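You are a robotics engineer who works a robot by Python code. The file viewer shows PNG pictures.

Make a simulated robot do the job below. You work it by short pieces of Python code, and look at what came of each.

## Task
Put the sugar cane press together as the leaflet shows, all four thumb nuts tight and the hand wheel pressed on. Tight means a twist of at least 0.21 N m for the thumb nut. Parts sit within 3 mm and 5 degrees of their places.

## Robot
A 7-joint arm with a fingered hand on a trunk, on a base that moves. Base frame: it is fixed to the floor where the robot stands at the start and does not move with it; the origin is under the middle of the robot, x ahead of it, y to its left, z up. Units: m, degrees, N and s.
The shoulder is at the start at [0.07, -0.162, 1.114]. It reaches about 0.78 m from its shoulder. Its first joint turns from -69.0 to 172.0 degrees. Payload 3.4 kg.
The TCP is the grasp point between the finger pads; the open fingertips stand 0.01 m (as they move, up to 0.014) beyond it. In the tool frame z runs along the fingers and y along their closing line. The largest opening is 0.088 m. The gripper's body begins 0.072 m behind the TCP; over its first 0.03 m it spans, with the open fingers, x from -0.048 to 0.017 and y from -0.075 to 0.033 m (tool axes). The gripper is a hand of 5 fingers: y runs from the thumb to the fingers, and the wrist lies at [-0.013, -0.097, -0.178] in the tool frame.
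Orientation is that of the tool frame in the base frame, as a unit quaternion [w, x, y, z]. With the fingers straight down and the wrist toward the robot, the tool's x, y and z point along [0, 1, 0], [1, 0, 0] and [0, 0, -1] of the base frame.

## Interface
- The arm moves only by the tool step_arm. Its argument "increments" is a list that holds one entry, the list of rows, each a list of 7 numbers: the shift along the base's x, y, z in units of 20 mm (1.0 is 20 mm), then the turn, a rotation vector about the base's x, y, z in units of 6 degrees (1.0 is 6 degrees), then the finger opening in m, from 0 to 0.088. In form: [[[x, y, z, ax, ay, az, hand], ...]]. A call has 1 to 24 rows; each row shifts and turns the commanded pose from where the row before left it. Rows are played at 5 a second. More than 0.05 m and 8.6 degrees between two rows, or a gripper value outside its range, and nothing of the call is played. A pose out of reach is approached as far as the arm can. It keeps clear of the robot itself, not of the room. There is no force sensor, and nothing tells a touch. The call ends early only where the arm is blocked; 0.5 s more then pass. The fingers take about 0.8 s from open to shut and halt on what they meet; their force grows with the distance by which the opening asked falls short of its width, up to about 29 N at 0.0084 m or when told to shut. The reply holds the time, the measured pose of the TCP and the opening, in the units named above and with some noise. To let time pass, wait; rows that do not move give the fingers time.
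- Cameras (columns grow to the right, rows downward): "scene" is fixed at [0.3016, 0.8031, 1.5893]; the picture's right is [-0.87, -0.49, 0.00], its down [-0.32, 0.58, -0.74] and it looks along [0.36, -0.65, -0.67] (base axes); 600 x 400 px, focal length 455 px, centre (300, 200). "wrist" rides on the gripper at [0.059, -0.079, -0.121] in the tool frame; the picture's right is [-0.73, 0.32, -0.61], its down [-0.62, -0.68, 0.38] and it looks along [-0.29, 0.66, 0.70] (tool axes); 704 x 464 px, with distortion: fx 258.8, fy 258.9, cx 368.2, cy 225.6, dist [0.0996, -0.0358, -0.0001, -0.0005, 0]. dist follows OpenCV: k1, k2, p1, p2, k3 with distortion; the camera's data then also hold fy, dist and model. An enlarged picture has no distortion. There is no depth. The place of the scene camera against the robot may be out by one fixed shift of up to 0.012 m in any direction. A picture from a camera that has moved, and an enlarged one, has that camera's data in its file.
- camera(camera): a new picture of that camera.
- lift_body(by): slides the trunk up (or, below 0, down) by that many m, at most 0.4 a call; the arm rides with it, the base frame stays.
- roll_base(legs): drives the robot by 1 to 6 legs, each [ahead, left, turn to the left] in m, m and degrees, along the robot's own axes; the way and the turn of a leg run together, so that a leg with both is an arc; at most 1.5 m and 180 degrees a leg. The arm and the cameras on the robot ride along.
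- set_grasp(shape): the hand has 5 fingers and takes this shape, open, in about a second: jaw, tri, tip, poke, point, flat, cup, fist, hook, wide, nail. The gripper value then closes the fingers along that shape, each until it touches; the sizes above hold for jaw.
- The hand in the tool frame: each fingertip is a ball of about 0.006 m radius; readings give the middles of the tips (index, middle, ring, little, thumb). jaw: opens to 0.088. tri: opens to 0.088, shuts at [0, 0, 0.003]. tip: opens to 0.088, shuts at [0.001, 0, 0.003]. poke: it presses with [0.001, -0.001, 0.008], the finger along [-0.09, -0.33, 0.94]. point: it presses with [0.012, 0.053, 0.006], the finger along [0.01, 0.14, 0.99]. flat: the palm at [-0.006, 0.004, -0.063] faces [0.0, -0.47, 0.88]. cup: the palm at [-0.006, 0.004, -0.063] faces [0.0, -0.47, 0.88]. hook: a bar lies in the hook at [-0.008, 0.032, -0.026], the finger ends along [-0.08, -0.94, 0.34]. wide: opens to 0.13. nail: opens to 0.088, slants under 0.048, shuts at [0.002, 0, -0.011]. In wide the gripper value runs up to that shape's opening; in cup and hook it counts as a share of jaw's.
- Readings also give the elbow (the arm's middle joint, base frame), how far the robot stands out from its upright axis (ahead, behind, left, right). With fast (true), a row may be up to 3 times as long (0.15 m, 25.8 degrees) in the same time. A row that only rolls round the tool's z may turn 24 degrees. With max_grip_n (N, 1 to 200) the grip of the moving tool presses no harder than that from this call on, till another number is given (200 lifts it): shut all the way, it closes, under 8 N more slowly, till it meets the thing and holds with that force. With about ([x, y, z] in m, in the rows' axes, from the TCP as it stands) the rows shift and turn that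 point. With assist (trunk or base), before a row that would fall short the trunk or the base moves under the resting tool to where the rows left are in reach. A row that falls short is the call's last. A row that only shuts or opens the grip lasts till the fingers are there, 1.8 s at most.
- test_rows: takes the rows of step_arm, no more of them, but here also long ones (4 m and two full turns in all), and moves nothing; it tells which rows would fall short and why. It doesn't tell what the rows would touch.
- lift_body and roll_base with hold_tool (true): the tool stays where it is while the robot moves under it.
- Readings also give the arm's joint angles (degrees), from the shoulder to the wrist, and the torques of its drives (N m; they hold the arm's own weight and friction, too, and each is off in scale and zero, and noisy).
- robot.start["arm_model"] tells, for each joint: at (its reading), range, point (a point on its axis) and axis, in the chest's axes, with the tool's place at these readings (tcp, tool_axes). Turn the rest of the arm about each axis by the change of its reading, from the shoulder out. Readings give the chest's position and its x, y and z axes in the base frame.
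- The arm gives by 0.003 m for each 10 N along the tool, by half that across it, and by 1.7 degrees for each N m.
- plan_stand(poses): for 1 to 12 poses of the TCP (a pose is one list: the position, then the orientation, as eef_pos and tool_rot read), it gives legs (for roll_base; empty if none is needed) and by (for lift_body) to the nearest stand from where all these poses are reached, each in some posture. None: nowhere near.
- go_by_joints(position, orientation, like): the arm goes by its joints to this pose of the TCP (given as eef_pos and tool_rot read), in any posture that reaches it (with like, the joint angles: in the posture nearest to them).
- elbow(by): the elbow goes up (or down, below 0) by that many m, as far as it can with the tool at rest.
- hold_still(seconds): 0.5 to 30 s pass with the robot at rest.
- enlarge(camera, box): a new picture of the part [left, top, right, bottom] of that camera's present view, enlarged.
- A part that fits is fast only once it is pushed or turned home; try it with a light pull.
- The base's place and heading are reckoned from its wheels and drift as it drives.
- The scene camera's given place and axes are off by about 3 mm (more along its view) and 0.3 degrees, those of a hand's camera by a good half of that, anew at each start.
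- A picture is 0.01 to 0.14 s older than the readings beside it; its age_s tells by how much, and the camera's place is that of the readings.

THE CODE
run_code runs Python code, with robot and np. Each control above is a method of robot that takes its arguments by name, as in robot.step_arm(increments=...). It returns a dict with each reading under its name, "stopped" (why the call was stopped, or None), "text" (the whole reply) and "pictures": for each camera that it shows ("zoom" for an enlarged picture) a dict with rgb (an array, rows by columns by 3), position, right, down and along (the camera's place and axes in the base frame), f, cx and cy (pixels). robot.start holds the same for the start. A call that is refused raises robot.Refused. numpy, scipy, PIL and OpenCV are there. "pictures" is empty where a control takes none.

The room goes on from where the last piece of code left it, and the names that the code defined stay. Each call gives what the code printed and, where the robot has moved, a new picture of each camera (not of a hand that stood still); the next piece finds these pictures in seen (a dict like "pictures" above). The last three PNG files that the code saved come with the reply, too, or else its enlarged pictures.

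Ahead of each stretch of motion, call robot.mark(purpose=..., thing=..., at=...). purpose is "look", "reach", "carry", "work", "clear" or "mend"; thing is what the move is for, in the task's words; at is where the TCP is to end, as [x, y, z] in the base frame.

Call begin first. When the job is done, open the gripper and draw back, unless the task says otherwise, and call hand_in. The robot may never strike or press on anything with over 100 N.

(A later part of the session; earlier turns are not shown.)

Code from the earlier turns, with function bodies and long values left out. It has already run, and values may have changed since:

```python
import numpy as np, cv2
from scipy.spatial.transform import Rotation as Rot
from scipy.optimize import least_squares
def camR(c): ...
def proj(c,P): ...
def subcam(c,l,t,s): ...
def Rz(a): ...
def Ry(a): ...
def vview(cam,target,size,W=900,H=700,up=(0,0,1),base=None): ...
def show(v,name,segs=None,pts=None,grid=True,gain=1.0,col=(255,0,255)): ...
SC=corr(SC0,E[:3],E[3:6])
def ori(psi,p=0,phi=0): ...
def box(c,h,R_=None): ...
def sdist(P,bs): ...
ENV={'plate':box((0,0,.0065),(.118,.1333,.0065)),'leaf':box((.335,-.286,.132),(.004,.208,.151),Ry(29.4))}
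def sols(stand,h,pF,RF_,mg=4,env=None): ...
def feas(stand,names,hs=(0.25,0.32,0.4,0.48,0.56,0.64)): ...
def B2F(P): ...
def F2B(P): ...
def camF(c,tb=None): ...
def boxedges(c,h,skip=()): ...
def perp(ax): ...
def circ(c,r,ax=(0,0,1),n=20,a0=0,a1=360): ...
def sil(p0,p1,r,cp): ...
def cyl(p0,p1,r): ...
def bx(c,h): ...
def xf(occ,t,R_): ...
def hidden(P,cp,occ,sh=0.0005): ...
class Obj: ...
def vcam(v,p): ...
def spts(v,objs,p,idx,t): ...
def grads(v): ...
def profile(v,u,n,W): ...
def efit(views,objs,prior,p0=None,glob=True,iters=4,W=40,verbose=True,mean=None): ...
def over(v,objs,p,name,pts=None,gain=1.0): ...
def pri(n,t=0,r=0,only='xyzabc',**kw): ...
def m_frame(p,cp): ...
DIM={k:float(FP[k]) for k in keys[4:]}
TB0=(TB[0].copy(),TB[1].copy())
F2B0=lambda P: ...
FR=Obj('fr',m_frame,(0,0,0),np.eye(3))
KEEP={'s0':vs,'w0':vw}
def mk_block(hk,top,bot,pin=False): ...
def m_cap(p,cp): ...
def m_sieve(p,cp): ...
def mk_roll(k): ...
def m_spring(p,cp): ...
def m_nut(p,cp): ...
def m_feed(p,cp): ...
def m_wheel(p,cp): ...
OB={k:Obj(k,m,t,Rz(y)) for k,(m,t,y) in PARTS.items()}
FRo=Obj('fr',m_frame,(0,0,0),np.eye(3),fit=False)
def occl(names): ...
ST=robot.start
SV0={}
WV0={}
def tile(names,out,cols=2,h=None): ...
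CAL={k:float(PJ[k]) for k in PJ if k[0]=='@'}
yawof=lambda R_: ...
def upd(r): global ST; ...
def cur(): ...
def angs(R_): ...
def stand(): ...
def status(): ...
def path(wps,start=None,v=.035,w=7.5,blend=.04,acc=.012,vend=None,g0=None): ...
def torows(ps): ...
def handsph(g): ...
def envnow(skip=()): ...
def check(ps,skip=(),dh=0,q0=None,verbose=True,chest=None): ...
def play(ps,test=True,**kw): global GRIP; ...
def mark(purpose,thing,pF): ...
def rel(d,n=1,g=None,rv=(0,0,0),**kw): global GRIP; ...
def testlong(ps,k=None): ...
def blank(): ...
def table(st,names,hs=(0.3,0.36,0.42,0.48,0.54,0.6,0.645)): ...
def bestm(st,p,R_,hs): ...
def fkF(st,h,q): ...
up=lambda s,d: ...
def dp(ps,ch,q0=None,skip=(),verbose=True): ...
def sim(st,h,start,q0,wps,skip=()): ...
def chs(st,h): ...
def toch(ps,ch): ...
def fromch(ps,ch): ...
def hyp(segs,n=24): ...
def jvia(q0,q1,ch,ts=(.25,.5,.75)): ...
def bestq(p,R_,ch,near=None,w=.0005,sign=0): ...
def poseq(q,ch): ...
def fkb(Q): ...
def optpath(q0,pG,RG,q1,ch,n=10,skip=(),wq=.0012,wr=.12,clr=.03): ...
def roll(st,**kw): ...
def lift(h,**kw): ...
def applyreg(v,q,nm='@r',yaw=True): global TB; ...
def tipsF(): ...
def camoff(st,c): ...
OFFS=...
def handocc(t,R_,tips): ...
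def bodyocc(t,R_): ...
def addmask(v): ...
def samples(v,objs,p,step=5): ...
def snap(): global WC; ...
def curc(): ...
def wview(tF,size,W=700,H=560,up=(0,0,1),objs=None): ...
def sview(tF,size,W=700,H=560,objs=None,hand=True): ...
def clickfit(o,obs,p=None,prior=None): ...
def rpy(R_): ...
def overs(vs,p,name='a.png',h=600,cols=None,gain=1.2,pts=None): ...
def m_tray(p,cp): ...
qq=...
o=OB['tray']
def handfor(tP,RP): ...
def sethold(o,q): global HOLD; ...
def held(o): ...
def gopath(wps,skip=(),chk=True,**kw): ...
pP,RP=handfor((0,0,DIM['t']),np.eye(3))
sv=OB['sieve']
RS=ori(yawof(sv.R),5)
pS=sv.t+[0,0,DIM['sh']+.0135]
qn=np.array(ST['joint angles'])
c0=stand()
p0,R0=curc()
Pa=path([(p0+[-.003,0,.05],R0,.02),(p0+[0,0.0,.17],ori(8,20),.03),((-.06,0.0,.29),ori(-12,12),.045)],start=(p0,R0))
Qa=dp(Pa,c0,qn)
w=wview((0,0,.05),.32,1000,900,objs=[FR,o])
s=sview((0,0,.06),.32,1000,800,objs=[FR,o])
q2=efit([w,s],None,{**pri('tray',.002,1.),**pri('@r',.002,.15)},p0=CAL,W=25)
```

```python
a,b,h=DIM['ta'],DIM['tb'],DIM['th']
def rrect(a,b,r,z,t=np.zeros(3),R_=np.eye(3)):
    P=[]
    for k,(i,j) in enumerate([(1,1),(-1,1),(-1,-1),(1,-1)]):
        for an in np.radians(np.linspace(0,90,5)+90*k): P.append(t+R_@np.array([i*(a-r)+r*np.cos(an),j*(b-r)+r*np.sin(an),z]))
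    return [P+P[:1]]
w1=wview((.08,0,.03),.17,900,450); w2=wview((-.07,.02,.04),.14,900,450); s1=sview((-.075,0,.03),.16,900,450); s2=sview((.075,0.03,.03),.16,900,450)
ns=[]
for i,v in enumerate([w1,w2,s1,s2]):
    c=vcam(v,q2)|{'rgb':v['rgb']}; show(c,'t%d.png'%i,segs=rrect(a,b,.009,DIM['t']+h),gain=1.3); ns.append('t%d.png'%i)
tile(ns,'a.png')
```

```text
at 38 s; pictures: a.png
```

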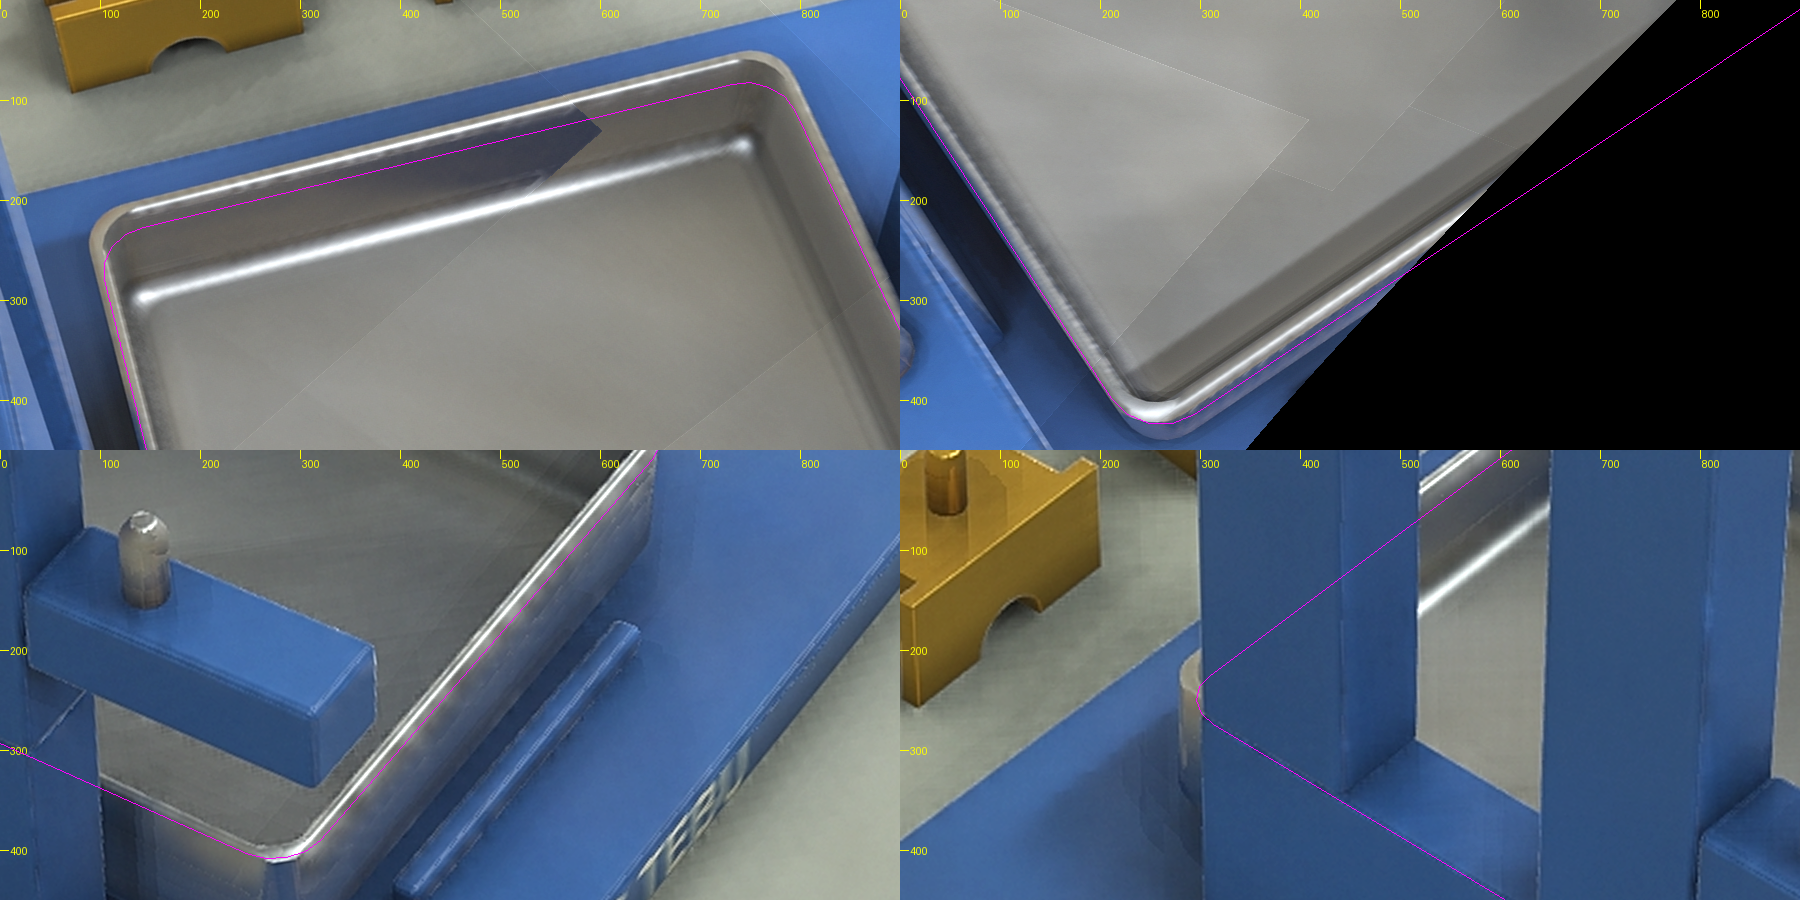

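```python
def cropv(v,P,size,k=2):
    c=vcam(v,v.get('q',CAL)); u=proj(c,P); r=int(size*c['f']/np.linalg.norm(P-c['position'])/2); x0,y0=int(u[0]-r),int(u[1]-r*.6)
    M=np.float32([[k,0,-x0*k+(k-1)/2],[0,k,-y0*k+(k-1)/2]]); d=subcam(c,x0,y0,k); d['rgb']=cv2.warpAffine(v['rgb'],M,(2*r*k,int(1.2*r*k)),flags=cv2.INTER_CUBIC); return d
t0_,R0_=Obj('tray',m_tray,(0.0442,-0.4057,0),Rz(89.4)).pose(qq)
KEEP['w2']['q']=qq; KEEP['w1b']['q']={**CAL,'@w_x':-.0004,'@w_y':.0006,'@w_z':-.0005,'@r_x':-.00057,'@r_y':.00237,'@r_z':-.00224,'@r_a':-.09,'@r_b':.03,'@r_c':-.15}
ns=[]
for i,(v,k) in enumerate([(SV0['tray'],2),(WV0['tray'],2),(KEEP['w2'],1),(KEEP['w1b'],2)]):
    show(cropv(v,t0_+[0,0,.02],.24,k),'t%d.png'%i,segs=rrect(a,b,.009,h,t0_,R0_),gain=1.2,grid=False); ns.append('t%d.png'%i)
tile(ns,'a.png',h=560)
```

```text
at 38 s; pictures: a.png
```

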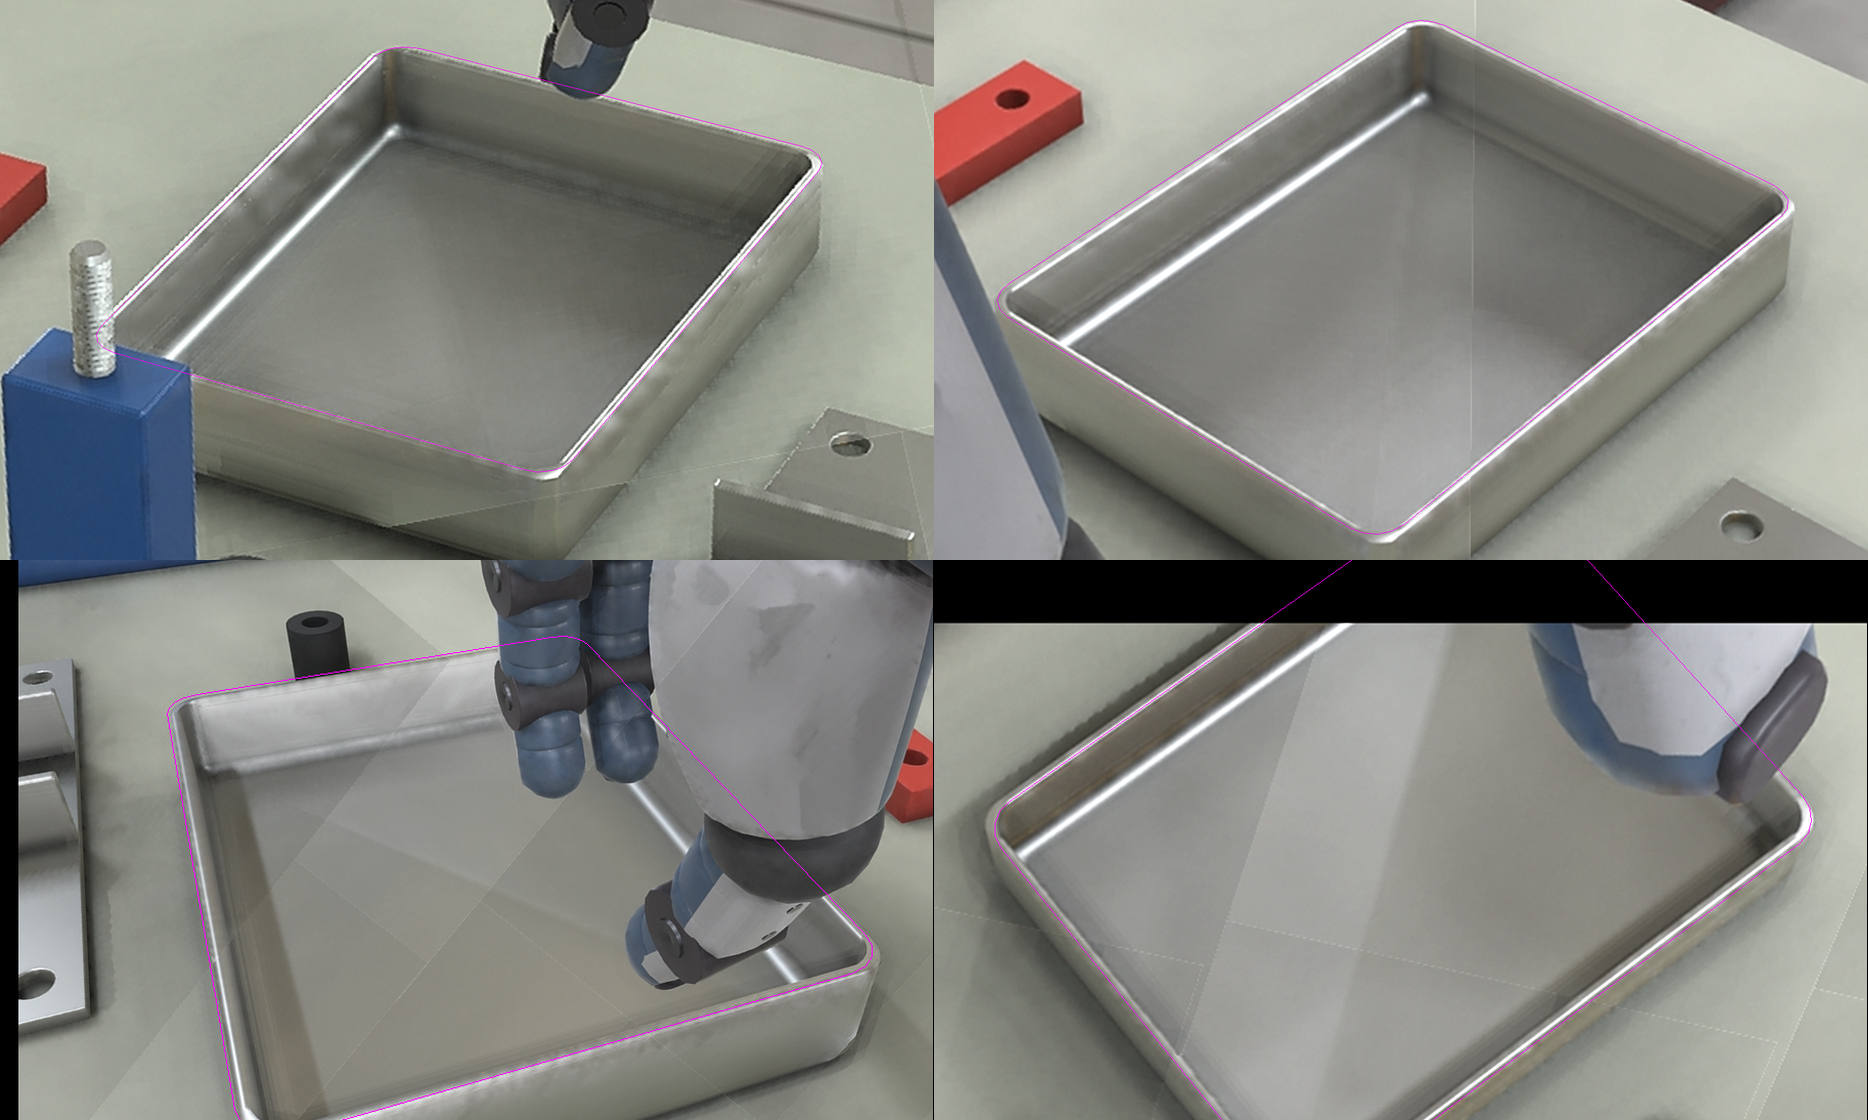

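```python
def m_tray(p,cp):
    a,b,h,r,k=p['ta'],p['tb'],p['th'],.009,.0011;E_=[];O=[]
    for s in(-1,1):
        for P0,P1,n in(((-a+r,s*(b-k),h-k),(a-r,s*(b-k),h-k),np.array([0,s,0])),((s*(a-k),-b+r,h-k),(s*(a-k),b-r,h-k),np.array([s,0,0]))):
            S=sil(P0,P1,k,cp);S.sort(key=lambda e:e[0][2]);out=(cp-np.array(P0))@n>0
            E_.append(S[1])      # the upper silhouette of the rim
            B=sil(np.array(P0)*[1,1,0]+[0,0,.003]-n*(.003-k+p['tt']),np.array(P1)*[1,1,0]+[0,0,.003]-n*(.003-k+p['tt']),.003,cp);B.sort(key=lambda e:e[0][2]);E_.append(B[0] if out else [np.array([0,0,.0015]),np.array([0,1e-5,.0015])])
        O+=[bx((0,s*(b-.002),h/2),(a-.004,.0005,h/2-.002)),bx((s*(a-.002),0,h/2),(.0005,b-.004,h/2-.002))]
    for i in(-1,1):
        for j in(-1,1): E_+=sil((i*(a-.007),j*(b-.007),.006),(i*(a-.007),j*(b-.007),h-.002),.007,cp)[0:2] if False else []
    O+=[bx((0,0,.003),(a-.004,b-.004,.0025))]
    return E_,O
o.m=m_tray; DIM['tt']=0.
o0=Obj('tray',m_tray,t0_,R0_)
va=[dict(SV0['tray'],objs=[o0,FRo]),dict(WV0['tray'],objs=[o0]),dict(KEEP['w2'],objs=[o0])]
qd=efit(va,None,{**pri('tray',.002,.5,'xyc'),'ta':.001,'tb':.001,'th':.001},p0={k:v for k,v in qq.items() if k[0]=='@'}|{'ta':.0845,'tb':.066,'th':.0297},glob=False,iters=6)
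DIM.update({k:qd[k] for k in('ta','tb','th')})
for v in(w1,w2,s1,s2,w,s): v['objs']=[o,FRo]
for v in(w1,w2,s1,s2): v['sig']=1.8
qb={k:v for k,v in q2.items() if k[0]=='@'}
q3=efit([w1,w2,s1,s2,w,s],None,pri('tray',.002,1.),p0={**qb,'tray_z':.002,'tray_b':-1},W=30); print(o.pose(q3)[0],rpy(o.pose(q3)[1])); overs([w1,w2,s1,s2],q3,cols=2,h=380)
```

```text
n 946 inl 0.82 tray_x=0.35(0.20) tray_y=-0.65(0.13) tray_c=-0.12(0.14) ta=83.70(0.13) tb=64.82(0.20) th=29.21(0.15)
n 919 inl 0.89 tray_x=1.58(0.12) tray_y=1.98(0.10) tray_z=3.97(0.20) tray_a=0.21(0.15) tray_b=-1.50(0.11) tray_c=0.21(0.08)
[0.0026 0.001  0.0169] [ 0.21 -1.5   0.21]
at 38 s; pictures: a.png
```

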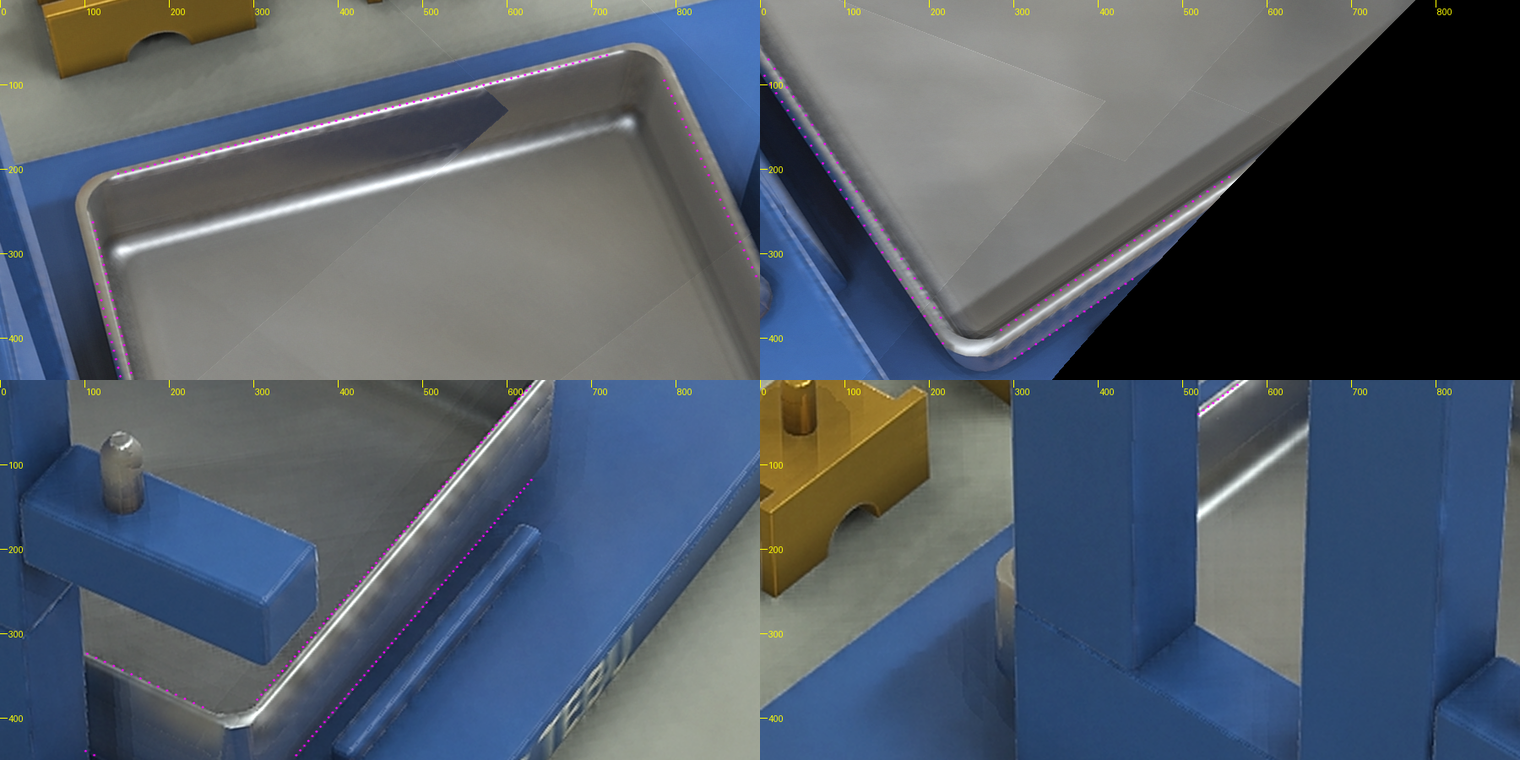

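```python
POSES=[]
def addpose(v,q,stn):
    c=vcam(v,q); tb=v.get('TB',TB0)
    POSES.append(dict(stn=stn,pF=c['position'].copy(),RF=camR(c),pB=tb[1]@v['position']+tb[0],RB=camR(v)@tb[1].T,RT=tb[1]@v['cg'][0][1]))
KEEP['w0']['cg']=[KEEP['w0']['cg'][0],('@r',np.eye(3))]
for ks,stn in [(['w0'],0),(['w1','w1b'],1),(['w2b','w2c'],1),(['w3'],2),(['w4'],2),(['w5'],2)]:
    vv=[dict(KEEP[k]) for k in ks]
    for v in vv:
        v['objs']=[ob for ob in v['objs'] if ob.n!='tray']
        if ks[0]=='w3': v['objs']=[FR]
    qv=efit(vv,None,pri('@r',.004,.4),p0=CAL,W=30); addpose(vv[0],qv,stn)
def calib(POSES,k0=1.0,sk=.02):
    S=sorted(set(p['stn'] for p in POSES))
    def res(x):
        k,zt,m,mr=x[0],x[1],x[2:5],x[5:8];r=[]
        for p in POSES:
            j=8+3*S.index(p['stn']);Rb=Rz(x[j+2]);pb=Rb@(p['pF']*k)+[x[j],x[j+1],zt]
            r+=[(p['pB']+p['RT']@m-pb)/.0008,np.degrees(Rot.from_matrix(Rot.from_rotvec(p['RT']@np.radians(mr)).as_matrix()@p['RB'].T@(Rb@p['RF'].T).T).as_rotvec())/.1]
        return np.concatenate(r+[(m-[-.0014,-.0004,.0004])/.0012,mr/.2,[(k-k0)/sk]])
    s_=least_squares(res,np.r_[1,.803,np.zeros(6),np.tile([.587,.0435,-15.1],len(S))],x_scale='jac');sd=np.sqrt(np.diag(np.linalg.inv(s_.jac.T@s_.jac)))
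    print('k,zt',s_.x[:2],sd[:2],'mount',s_.x[2:8],sd[2:8]);print(s_.x[8:].reshape(-1,3));print((s_.fun[:6*len(POSES)].reshape(-1,6)*[.8,.8,.8,.1,.1,.1]).round(2));return s_.x
xc=calib(POSES); print(np.array([a for a,b in OFFS])*1000); blank()
```

```text
n 2009 inl 0.79 @r_x=0.28(0.35) @r_y=1.06(0.34) @r_z=0.72(0.27) @r_a=0.03(0.03) @r_b=-0.05(0.05) @r_c=-0.00(0.04)
n 1832 inl 0.87 @r_x=0.34(0.48) @r_y=3.50(0.49) @r_z=-1.31(0.24) @r_a=-0.10(0.04) @r_b=0.03(0.05) @r_c=-0.14(0.02)
n 1641 inl 0.84 @r_x=2.32(0.36) @r_y=-0.76(0.17) @r_z=4.47(0.34) @r_a=-0.06(0.04) @r_b=-0.07(0.06) @r_c=-0.06(0.04)
n 1250 inl 0.84 @r_x=-1.11(0.34) @r_y=0.51(0.42) @r_z=-1.01(0.29) @r_a=-0.04(0.06) @r_b=-0.13(0.08) @r_c=-0.36(0.07)
n 726 inl 0.83 @r_x=-0.13(0.23) @r_y=-0.42(0.37) @r_z=1.08(0.29) @r_a=-0.10(0.07) @r_b=-0.09(0.11) @r_c=-0.18(0.09)
Traceback (most recent call last):
  File "code50", line 12, in <module>
    qv=efit(vv,None,pri('@r',.004,.4),p0=CAL,W=30); addpose(vv[0],qv,stn)
ValueError: need at least one array to concatenate
at 38 s; pictures: none, as the robot has not moved
```

```python
v=dict(KEEP['w5'],objs=[FR]+occl(['tray'])); qv=efit([v],None,pri('@r',.004,.4),p0=CAL,W=30); addpose(v,qv,2)
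def calib(POSES,k0=1.0,sk=.02):
    S=sorted(set(p['stn'] for p in POSES))
    def res(x):
        k,zt,m,mr=x[0],x[1],x[2:5],x[5:8];r=[]
        for p in POSES:
            j=8+3*S.index(p['stn']);Rb=Rz(x[j+2]);pb=Rb@(p['pF']*k)+[x[j],x[j+1],zt]
            r+=[(p['pB']+p['RT']@m-pb)/.0008,np.degrees(Rot.from_matrix(Rot.from_rotvec(p['RT']@np.radians(mr)).as_matrix()@p['RB'].T@(Rb@p['RF'].T).T).as_rotvec())/.1]
        return np.concatenate(r+[(m-[-.0014,-.0004,.0004])/.0012,mr/.2,[(k-k0)/sk]])
    s_=least_squares(res,np.r_[1,.803,np.zeros(6),np.tile([.587,.0435,-15.1],len(S))],x_scale='jac');sd=np.sqrt(np.diag(np.linalg.inv(s_.jac.T@s_.jac)))
    print('k,zt',s_.x[:2],sd[:2],'mount',s_.x[2:8],sd[2:8]);print(s_.x[8:].reshape(-1,3));print((s_.fun[:6*len(POSES)].reshape(-1,6)*[.8,.8,.8,.1,.1,.1]).round(2));return s_.x
xc=calib(POSES); print(np.array([a for a,b in OFFS])*1000); blank()
```

```text
n 1444 inl 0.87 @r_x=-1.63(0.22) @r_y=0.78(0.17) @r_z=-2.88(0.16) @r_a=0.01(0.03) @r_b=-0.10(0.05) @r_c=0.06(0.04)
k,zt [1.0065 0.8   ] [0.002  0.0014] mount [-0.0008 -0.0026  0.0001 -0.0347  0.0249 -0.0774] [0.0008 0.0009 0.0012 0.04   0.0505 0.1293]
[[  0.5864   0.0424 -15.1516]
 [  0.5848   0.0438 -14.9872]
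 [  0.5851   0.0434 -14.5117]]
[[-0.    0.   -0.43 -0.08  0.02 -0.  ]
 [-0.02 -1.04  0.51  0.01 -0.08 -0.03]
 [ 0.02  1.04 -0.61  0.09 -0.01  0.02]
 [-0.69 -0.15 -0.52  0.02  0.07 -0.11]
 [-0.64  0.17 -0.36  0.07  0.02  0.07]
 [ 1.33 -0.02  1.41 -0.04  0.08  0.05]]
[[  60.6685  -77.7315 -119.1244]
 [  57.4077  -77.6746 -120.8075]
 [  59.174   -77.6565 -119.9463]
 [  58.8455  -79.5768 -120.6864]
 [  59.0128  -78.6228 -119.7644]
 [  58.4264  -79.2959 -119.1903]
 [  59.133   -78.2025 -120.9622]
 [  60.1541  -79.5253 -121.4683]
 [  59.1721  -77.5648 -119.7272]
 [  59.0332  -77.4526 -121.572 ]]
at 38 s; pictures: z.png
```

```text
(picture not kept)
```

```python
K=1.0065
for k in DIM: DIM[k]*=K
for ob in OB.values(): ob.t=ob.t*K
for k in ENV: ENV[k]=(ENV[k][0]*K,ENV[k][1]*K,ENV[k][2])
sh=np.array([CAL['@s_x'],CAL['@s_y'],CAL['@s_z']]); pf=(camF(SC,TB0)['position']+sh)*K-sh; SC=dict(SC,position=TB0[1]@pf+TB0[0])
for p_ in POSES: p_['pF']=p_['pF']*K
CAL.update({'@w_x':-.0009,'@w_y':-.0022,'@w_z':.0002,'@w_a':-.035,'@w_b':.025,'@w_c':-.09})
TB=(np.array([.5851,.0434,.800]),Rz(-14.51))
RCAM=Rot.from_matrix(np.array([b for a,b in OFFS])).mean().as_matrix(); PCAM=np.mean([a for a,b in OFFS],0)
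def gopath(wps,skip=(),chk=True,**kw):
    mk={k:kw.pop(k) for k in('max_grip_n','assist') if k in kw}
    ps=path(wps,start=curc(),**kw)
    if chk: check(ps,skip)
    ok=play(ps,**mk); snap(); print('  miss cam',((curc()[0]-ps[-1][0])*1000).round(1),'eef',((cur()[0]-ps[-1][0])*1000).round(1),'deg',np.degrees(Rot.from_matrix(curc()[1]@ps[-1][1].T).as_rotvec()).round(2)); return ok
w=wview((0,0,.05),.32,1000,900,objs=[FR]+occl(['tray'])); q=efit([w],None,pri('@r',.003,.2),p0=CAL,W=25); applyreg(w,q)
o.t,o.R=o.pose(q3); o.t=np.array([.0026,.0005,.0168])
mark('mend','tray',(-.097,-.003,.034))
RM=ori(0,10)
gopath([((-.075,-.003,.12),RM,.03),((-.087,-.003,.06),RM,.03),((-.087,-.003,.035),RM,.03)],['tray'],v=.034,blend=.03); status()
w=wview((-.075,0.01,.035),.2,1000,700,objs=[FR,o]); s=sview((0,0,.06),.32,1000,800,objs=[FR,o])
q2=efit([w,s],None,{**pri('tray',.001,.5),**pri('@r',.002,.15)},p0=CAL,W=25); print(rpy(o.pose(q2)[1]),o.pose(q2)[0]); applyreg(w,q2); overs([w],q2,h=550); print(curc()[0],ST['fingertips'])
```

```text
n 1444 inl 0.88 @r_x=-1.68(0.21) @r_y=-0.21(0.17) @r_z=-1.56(0.16) @r_a=0.07(0.03) @r_b=-0.06(0.05) @r_c=-0.06(0.04)
reg: tcp moved [-1.7 -0.2 -1.5] tilt 0.07 -0.06 yaw -0.06
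rows 11 margin 7 bad [] {'fing': (0.0103, 'plate', 11), 'arm': (0.4006, 'feed1', 0), 'wrist': (0.1769, 'spr10', 11), 'palm': (0.0239, 'arm-1', 11)} q [ 11.  29. -55.  74. -27. -38.  85.]
  miss cam [-1.   1.7 -1.1] eef [ 0.2  2.4 -2.1] deg [-0.16  0.24 -0.17]
t 41.6 tcp [-0.0868 -0.0006  0.0329] ang [-0.2   9.77 -0.3 ] open 0.0307 q [10.5, 27.9, -52.9, 74.1, -27.1, -38.1, 83.0] elbow [-0.377 -0.153  0.341] chest [-0.541  0.119  0.617] 5.2 stopped None
n 2323 inl 0.88 tray_x=0.23(0.30) tray_y=-0.19(0.21) tray_z=-0.23(0.26) tray_a=-0.12(0.22) tray_b=-0.43(0.17) tray_c=0.19(0.18) @r_x=2.46(0.28) @r_y=0.05(0.25) @r_z=1.13(0.40) @r_a=-0.10(0.08) @r_b=-0.05(0.10) @r_c=0.04(0.07)
[ 0.08 -1.94  0.41] [0.0028 0.0003 0.0166]
reg: tcp moved [ 2.6 -0.1  1.3] tilt -0.1 -0.05 yaw 0.04
[-0.0854 -0.0014  0.0353] [[0.0049, 0.021, 0.0038], [-0.009, 0.0211, 0.0033], [-0.0222, 0.0219, 0.0008], [-0.0344, 0.0239, -0.0102], [0.0007, -0.0204, 0.0021]]
at 42 s; pictures: scene, wrist, a.png
```

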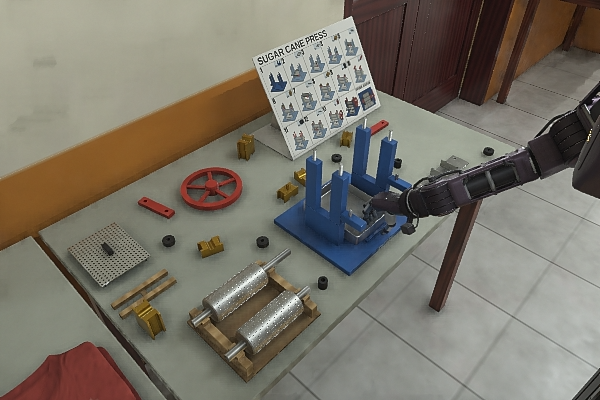

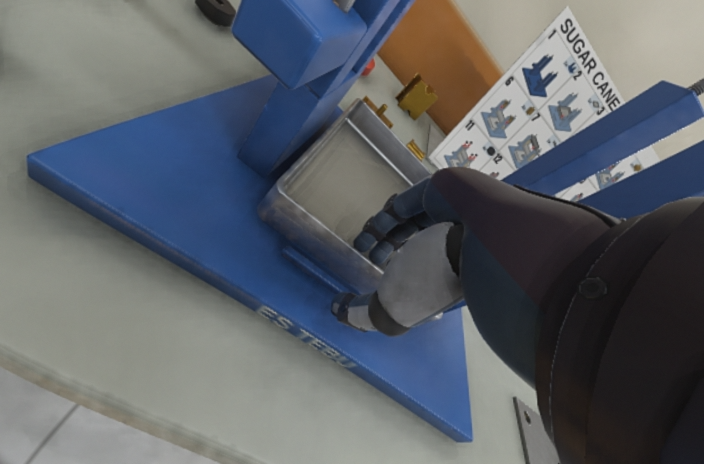

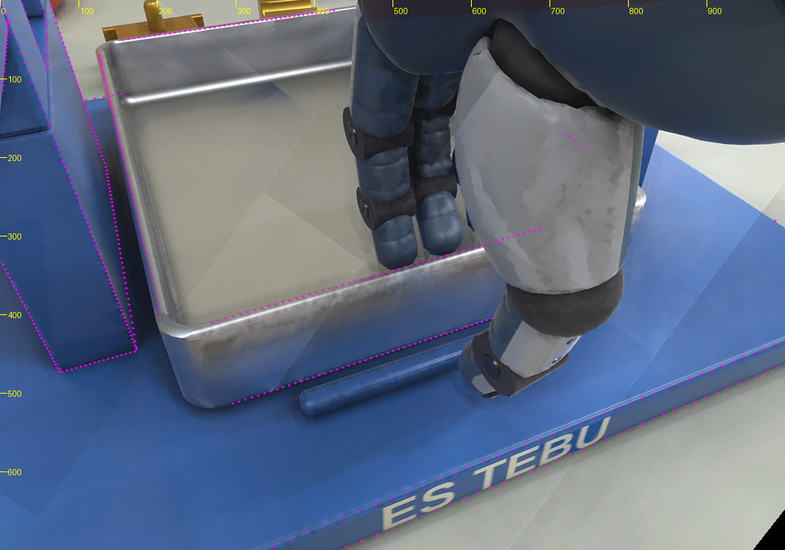

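```python
rel([-.012,0,0],4); snap(); status()
def traycheck(wt=(-.075,0.01,.035),sz=.2):
    global w,s,q2
    w=wview(wt,sz,1000,700,objs=[FR,o]); s=sview((0,0,.06),.32,1000,800,objs=[FR,o])
    q2=efit([w,s],None,{**pri('tray',.002,1.),**pri('@r',.002,.15)},p0=CAL,W=25); print(rpy(o.pose(q2)[1]),o.pose(q2)[0]); applyreg(w,q2); overs([w,s],q2,h=480)
o.t,o.R=np.array([0.001,0,.0145]),Ry(-.8); traycheck(); print(curc()[0],ST['fingertips'])
```

```text
t 42.7 tcp [-0.0972 -0.0022  0.0336] ang [ 0.    9.77 -0.31] open 0.0308 q [8.5, 28.5, -52.5, 76.2, -28.5, -39.0, 83.5] elbow [-0.385 -0.156  0.343] chest [-0.538  0.118  0.619] 5.2 stopped None
n 2268 inl 0.88 tray_x=1.93(0.34) tray_y=0.03(0.26) tray_z=-1.85(0.31) tray_a=-0.14(0.27) tray_b=-0.01(0.16) tray_c=0.51(0.20) @r_x=-0.65(0.30) @r_y=-0.24(0.23) @r_z=0.17(0.33) @r_a=-0.09(0.07) @r_b=-0.09(0.09) @r_c=0.02(0.07)
[-0.14 -0.81  0.51] [0.0029 0.     0.0127]
reg: tcp moved [-0.5 -0.4  0.4] tilt -0.09 -0.09 yaw 0.02
[-0.0979 -0.0017  0.035 ] [[0.0049, 0.021, 0.0038], [-0.009, 0.0211, 0.0033], [-0.0222, 0.0219, 0.0008], [-0.0344, 0.0239, -0.0102], [0.0007, -0.0204, 0.0021]]
at 43 s; pictures: scene, wrist, a.png
```

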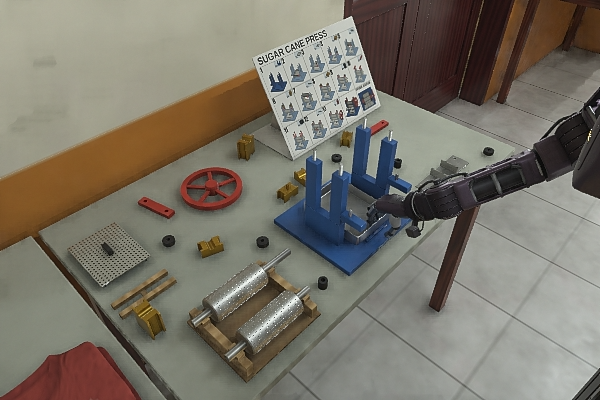

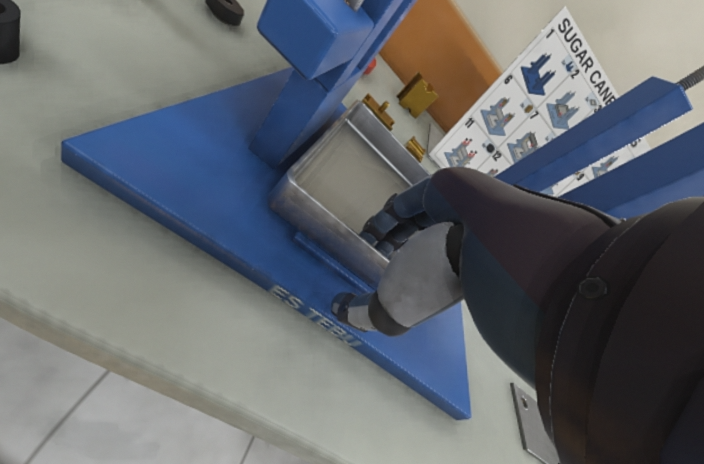

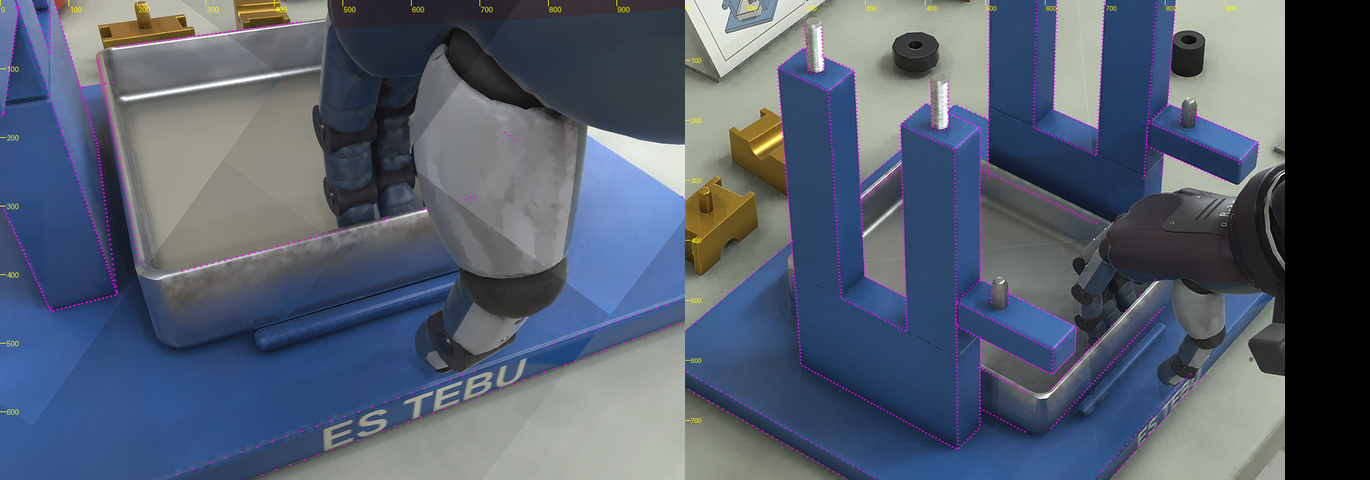

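```python
def again(v):
    H,W=v['rgb'].shape[:2]; n=vview('scene',SC['position']+TB0[1]@v['along'],W/v['f'],W,H,base=SC); d=dict(v); d['rgb']=n['rgb']; d['position']=camF(SC,TB0)['position']
    for k in('gx','gy','mask'): d.pop(k,None)
    return d
s1b,s2b=again(s1),again(s2)
def shift(a,b,x0,y0,x1,y1,r=45):
    A=cv2.cvtColor(a['rgb'],cv2.COLOR_RGB2GRAY).astype(np.float32);B=cv2.cvtColor(b['rgb'],cv2.COLOR_RGB2GRAY).astype(np.float32)
    B=cv2.copyMakeBorder(B,r,r,r,r,cv2.BORDER_REPLICATE);m=cv2.matchTemplate(B[y0:y1+2*r,x0:x1+2*r],A[y0:y1,x0:x1],cv2.TM_CCOEFF_NORMED);_,mx,_,l=cv2.minMaxLoc(m);return l[0]-r,l[1]-r,round(mx,2)
print('near corner',shift(s1,s1b,230,370,330,440),'px/mm',s1['f']/np.linalg.norm(s1['position']-[-.08,.06,.04])/1000)
ns=[]
for i,v in enumerate([s1,s1b,s2,s2b]):
    show(v,'t%d.png'%i,gain=1.3); ns.append('t%d.png'%i)
tile(ns,'a.png',h=400)
for P in ([-.083,.064,.043],[.083,.064,.043]):
    v=s1 if P[0]<0 else s2; print([(proj(v,np.array(P)+d*.001)-proj(v,P)).round(2) for d in np.eye(3)])
```

```text
near corner (7, 1, 0.93) px/mm 5.868595311172474
[array([-4.99, -2.21]), array([-3.17,  3.63]), array([-0.11, -4.11])]
[array([-4.25, -2.54]), array([-3.87,  2.9 ]), array([-0.1 , -4.26])]
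at 43 s; pictures: a.png
```

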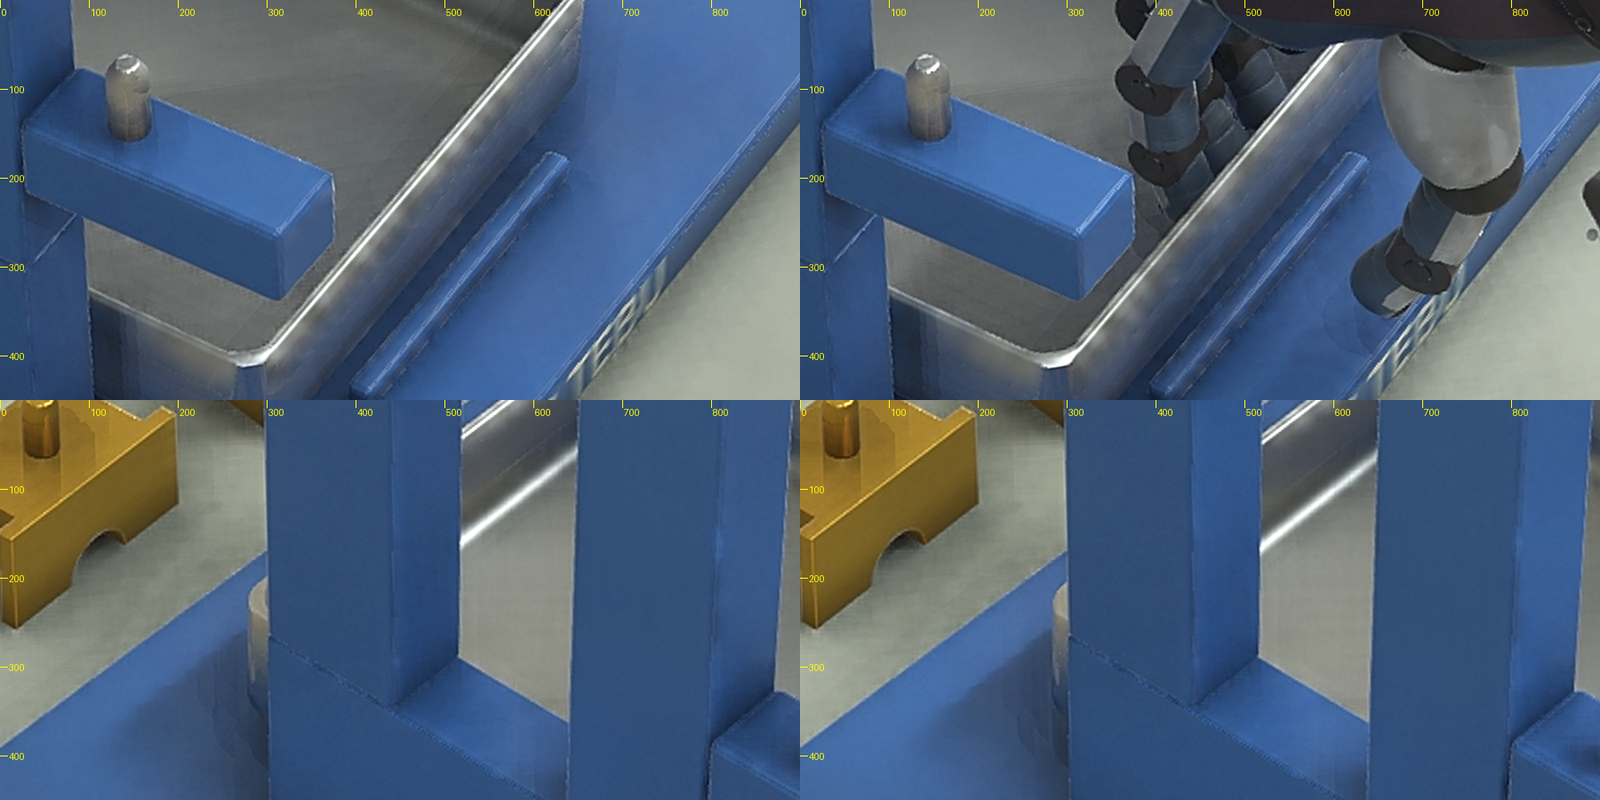

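```python
rel([-.002,0,0],1); snap(); status(); print(ST['fingertips'])
s1c,s2c=again(s1),again(s2)
print('near corner',shift(s1,s1c,230,370,330,440),'far',shift(s2,s2c,262,185,296,270))
ns=[]
for i,v in enumerate([s1c,s2c]):
    show(v,'t%d.png'%i,gain=1.3); ns.append('t%d.png'%i)
tile(ns,'a.png',h=400)
```

```text
t 43.3 tcp [-0.0987 -0.0019  0.0343] ang [ 0.02  9.77 -0.31] open 0.0308 q [8.1, 28.5, -52.4, 76.5, -28.8, -39.1, 83.7] elbow [-0.385 -0.155  0.341] chest [-0.539  0.118  0.619] 5.2 stopped None
[[0.0049, 0.021, 0.0038], [-0.009, 0.0211, 0.0033], [-0.0222, 0.0219, 0.0008], [-0.0344, 0.0239, -0.0102], [0.0007, -0.0204, 0.0021]]
near corner (14, 7, 0.93) far (6, 38, 0.43)
at 43 s; pictures: scene, wrist, a.png
```

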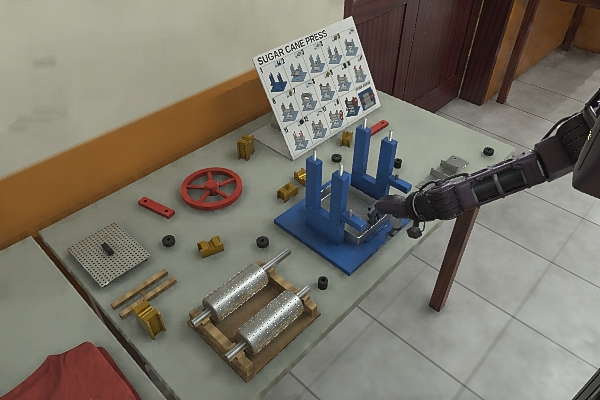

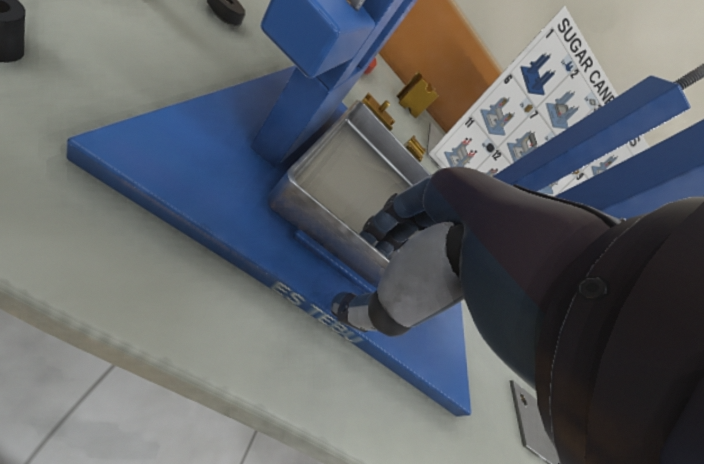

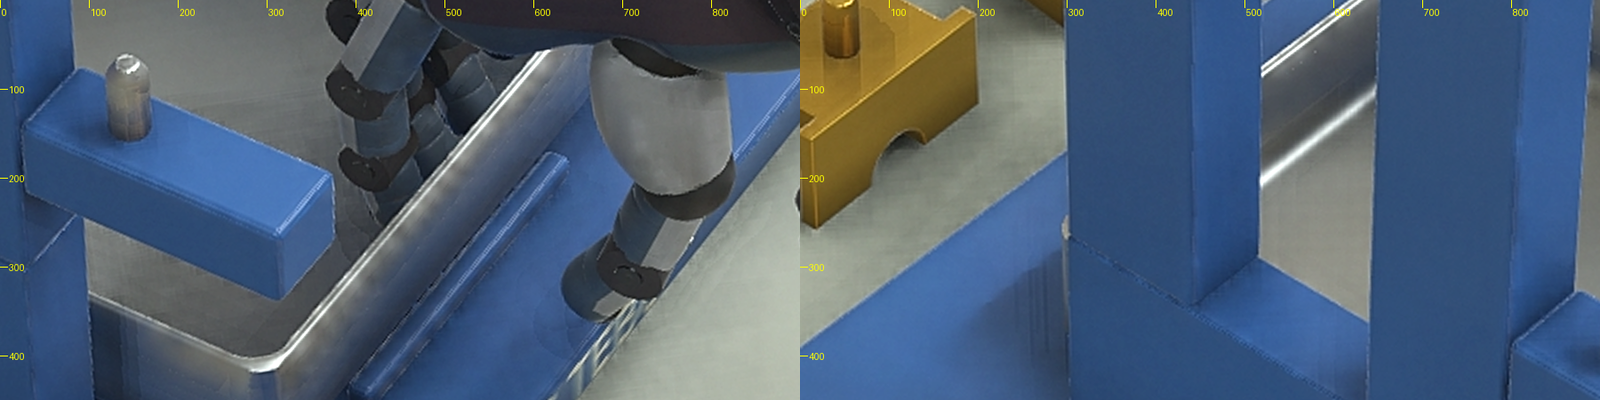

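```python
mark('clear','tray',(-.03,0,.28)); p0,R0=curc()
gopath([(p0+[.007,0,.008],R0,.03),(p0+[.010,0,.05],R0,.035),(p0+[0.025,0.0,.15],ori(0,16),.045),((-.03,0.0,.28),ori(-5,18),.05)],['tray'],v=.036); status()
o.t,o.R=np.array([0,0,DIM['t']]),np.eye(3)
w=wview((0,0,.05),.32,1000,900,objs=[FR]+occl(['tray'])); q=efit([w],None,pri('@r',.003,.2),p0=CAL,W=25); applyreg(w,q); addpose(w,q,2)
w1=wview((.08,0,.03),.17,900,450); w2=wview((-.07,.02,.04),.14,900,450); s1=sview((-.075,0,.03),.16,900,450); s2=sview((.075,0.03,.03),.16,900,450)
ns=[]
for i,v in enumerate([w1,w2,s1,s2]):
    c=vcam(v,CAL)|{'rgb':v['rgb']}; show(c,'t%d.png'%i,segs=rrect(.085,.0665,.008,DIM['t']+.029),gain=1.3); ns.append('t%d.png'%i)
tile(ns,'a.png',h=380)
```

```text
rows 11 margin 7 bad [] {'fing': (0.0099, 'plate', 0), 'palm': (0.0249, 'arm-1', 0), 'wrist': (0.2107, 'r11', 0), 'arm': (0.3971, 'feed1', 11)} q [ 14.  35. -36. 118.  -7. -74.  56.]
  miss cam [ 1.6 -0.7  0.3] eef [-0.6 -0.2  0.7] deg [-0.15  0.06 -0.06]
t 46.0 tcp [-0.0306 -0.0002  0.2807] ang [-5.   17.93 -0.14] open 0.0486 q [21.8, 40.9, -46.7, 118.3, -5.5, -75.2, 66.4] elbow [-0.33  -0.212  0.396] chest [-0.538  0.118  0.619] 5.2 stopped None
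n 1452 inl 0.82 @r_x=-2.32(0.21) @r_y=0.39(0.17) @r_z=-0.93(0.16) @r_a=0.07(0.03) @r_b=-0.09(0.05) @r_c=-0.02(0.04)
reg: tcp moved [-2.2  0.5 -0.9] tilt 0.07 -0.09 yaw -0.02
at 46 s; pictures: scene, wrist, a.png
```

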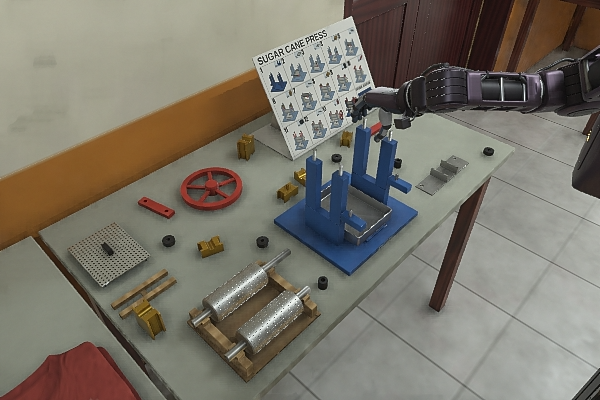

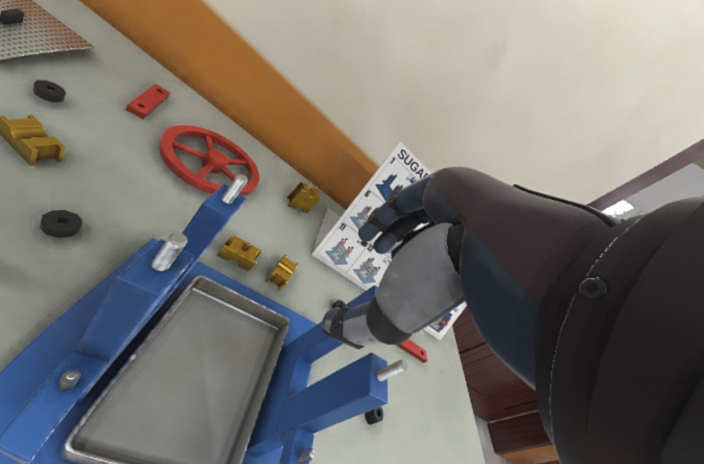

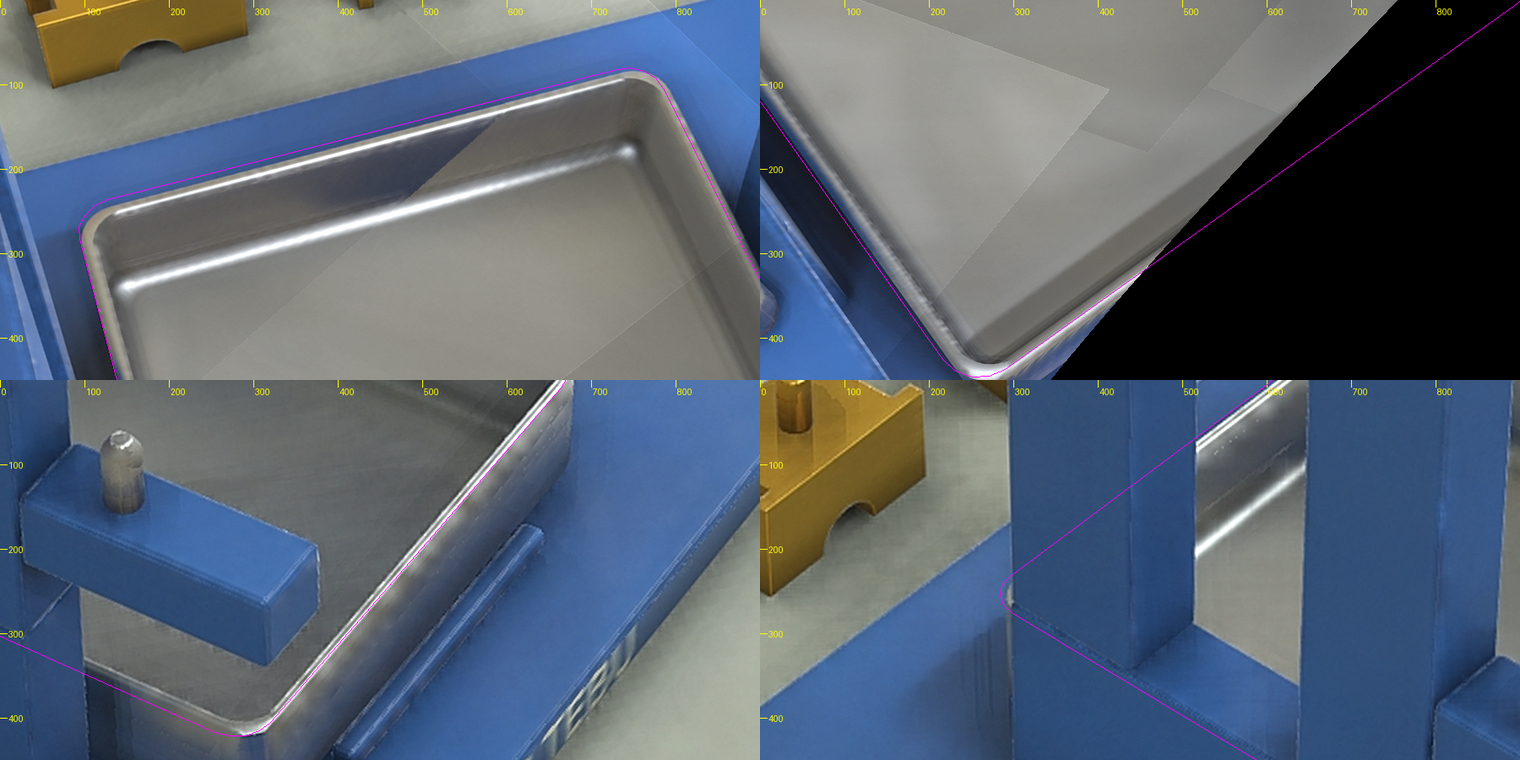

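```python
o.t=np.array([-.0007,-.0003,DIM['t']])
sv=OB['sieve']; RS=ori(yawof(sv.R),5); pS=sv.t+[0,0,DIM['sh']+.0135]
mark('reach','sieve',pS)
L1=(-0.42,0.375,25)
upd(robot.set_grasp(shape='tip')); GRIP=.088; print(ST['fingertips'],ST['gripper_width'])
roll(L1); snap(); status()
w=wview((.25,.40,.01),.34,1000,800,objs=[OB[k] for k in('sieve','nut4','capL','lowB')]); q=efit([w],None,pri('@r',.006,.2,z=.002,c=.6),p0=CAL,W=45); applyreg(w,q); overs([w],q,h=500)
d=stand()[0][2]-.37
ps=path([(pS+[0,0,.045+d],RS,.05)],start=curc()); check(ps); testlong(ps)
```

```text
[[-0.0004, 0.0488, 0.0016], [-0.0071, -0.003, -0.0386], [-0.0205, -0.0059, -0.0443], [-0.0308, -0.0066, -0.0472], [-0.0006, -0.0488, 0.0023]] 0.0764
t 49.3 tcp [0.1017 0.4286 0.2789] ang [14.26 17.9  -0.13] open 0.0814 q [21.7, 41.0, -46.7, 118.2, -5.6, -75.1, 66.4] elbow [-0.112  0.131  0.395] chest [-0.418  0.37   0.618] 24.6 stopped None
n 672 inl 0.92 @r_x=-0.16(0.53) @r_y=-0.41(0.90) @r_z=0.61(0.62) @r_a=-0.01(0.11) @r_b=0.04(0.09) @r_c=0.07(0.06)
reg: tcp moved [-0.2 -0.3  0.5] tilt -0.01 0.04 yaw 0.07
rows 8 margin 6 bad [] {'arm': (0.12, 'stud-11', 0), 'fing': (0.1647, 'wallback', 8)} q [ 62.  21. -52.  51.  22. -64.  52.]
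every row is in reach
at 57 s; pictures: scene, wrist, a.png
```

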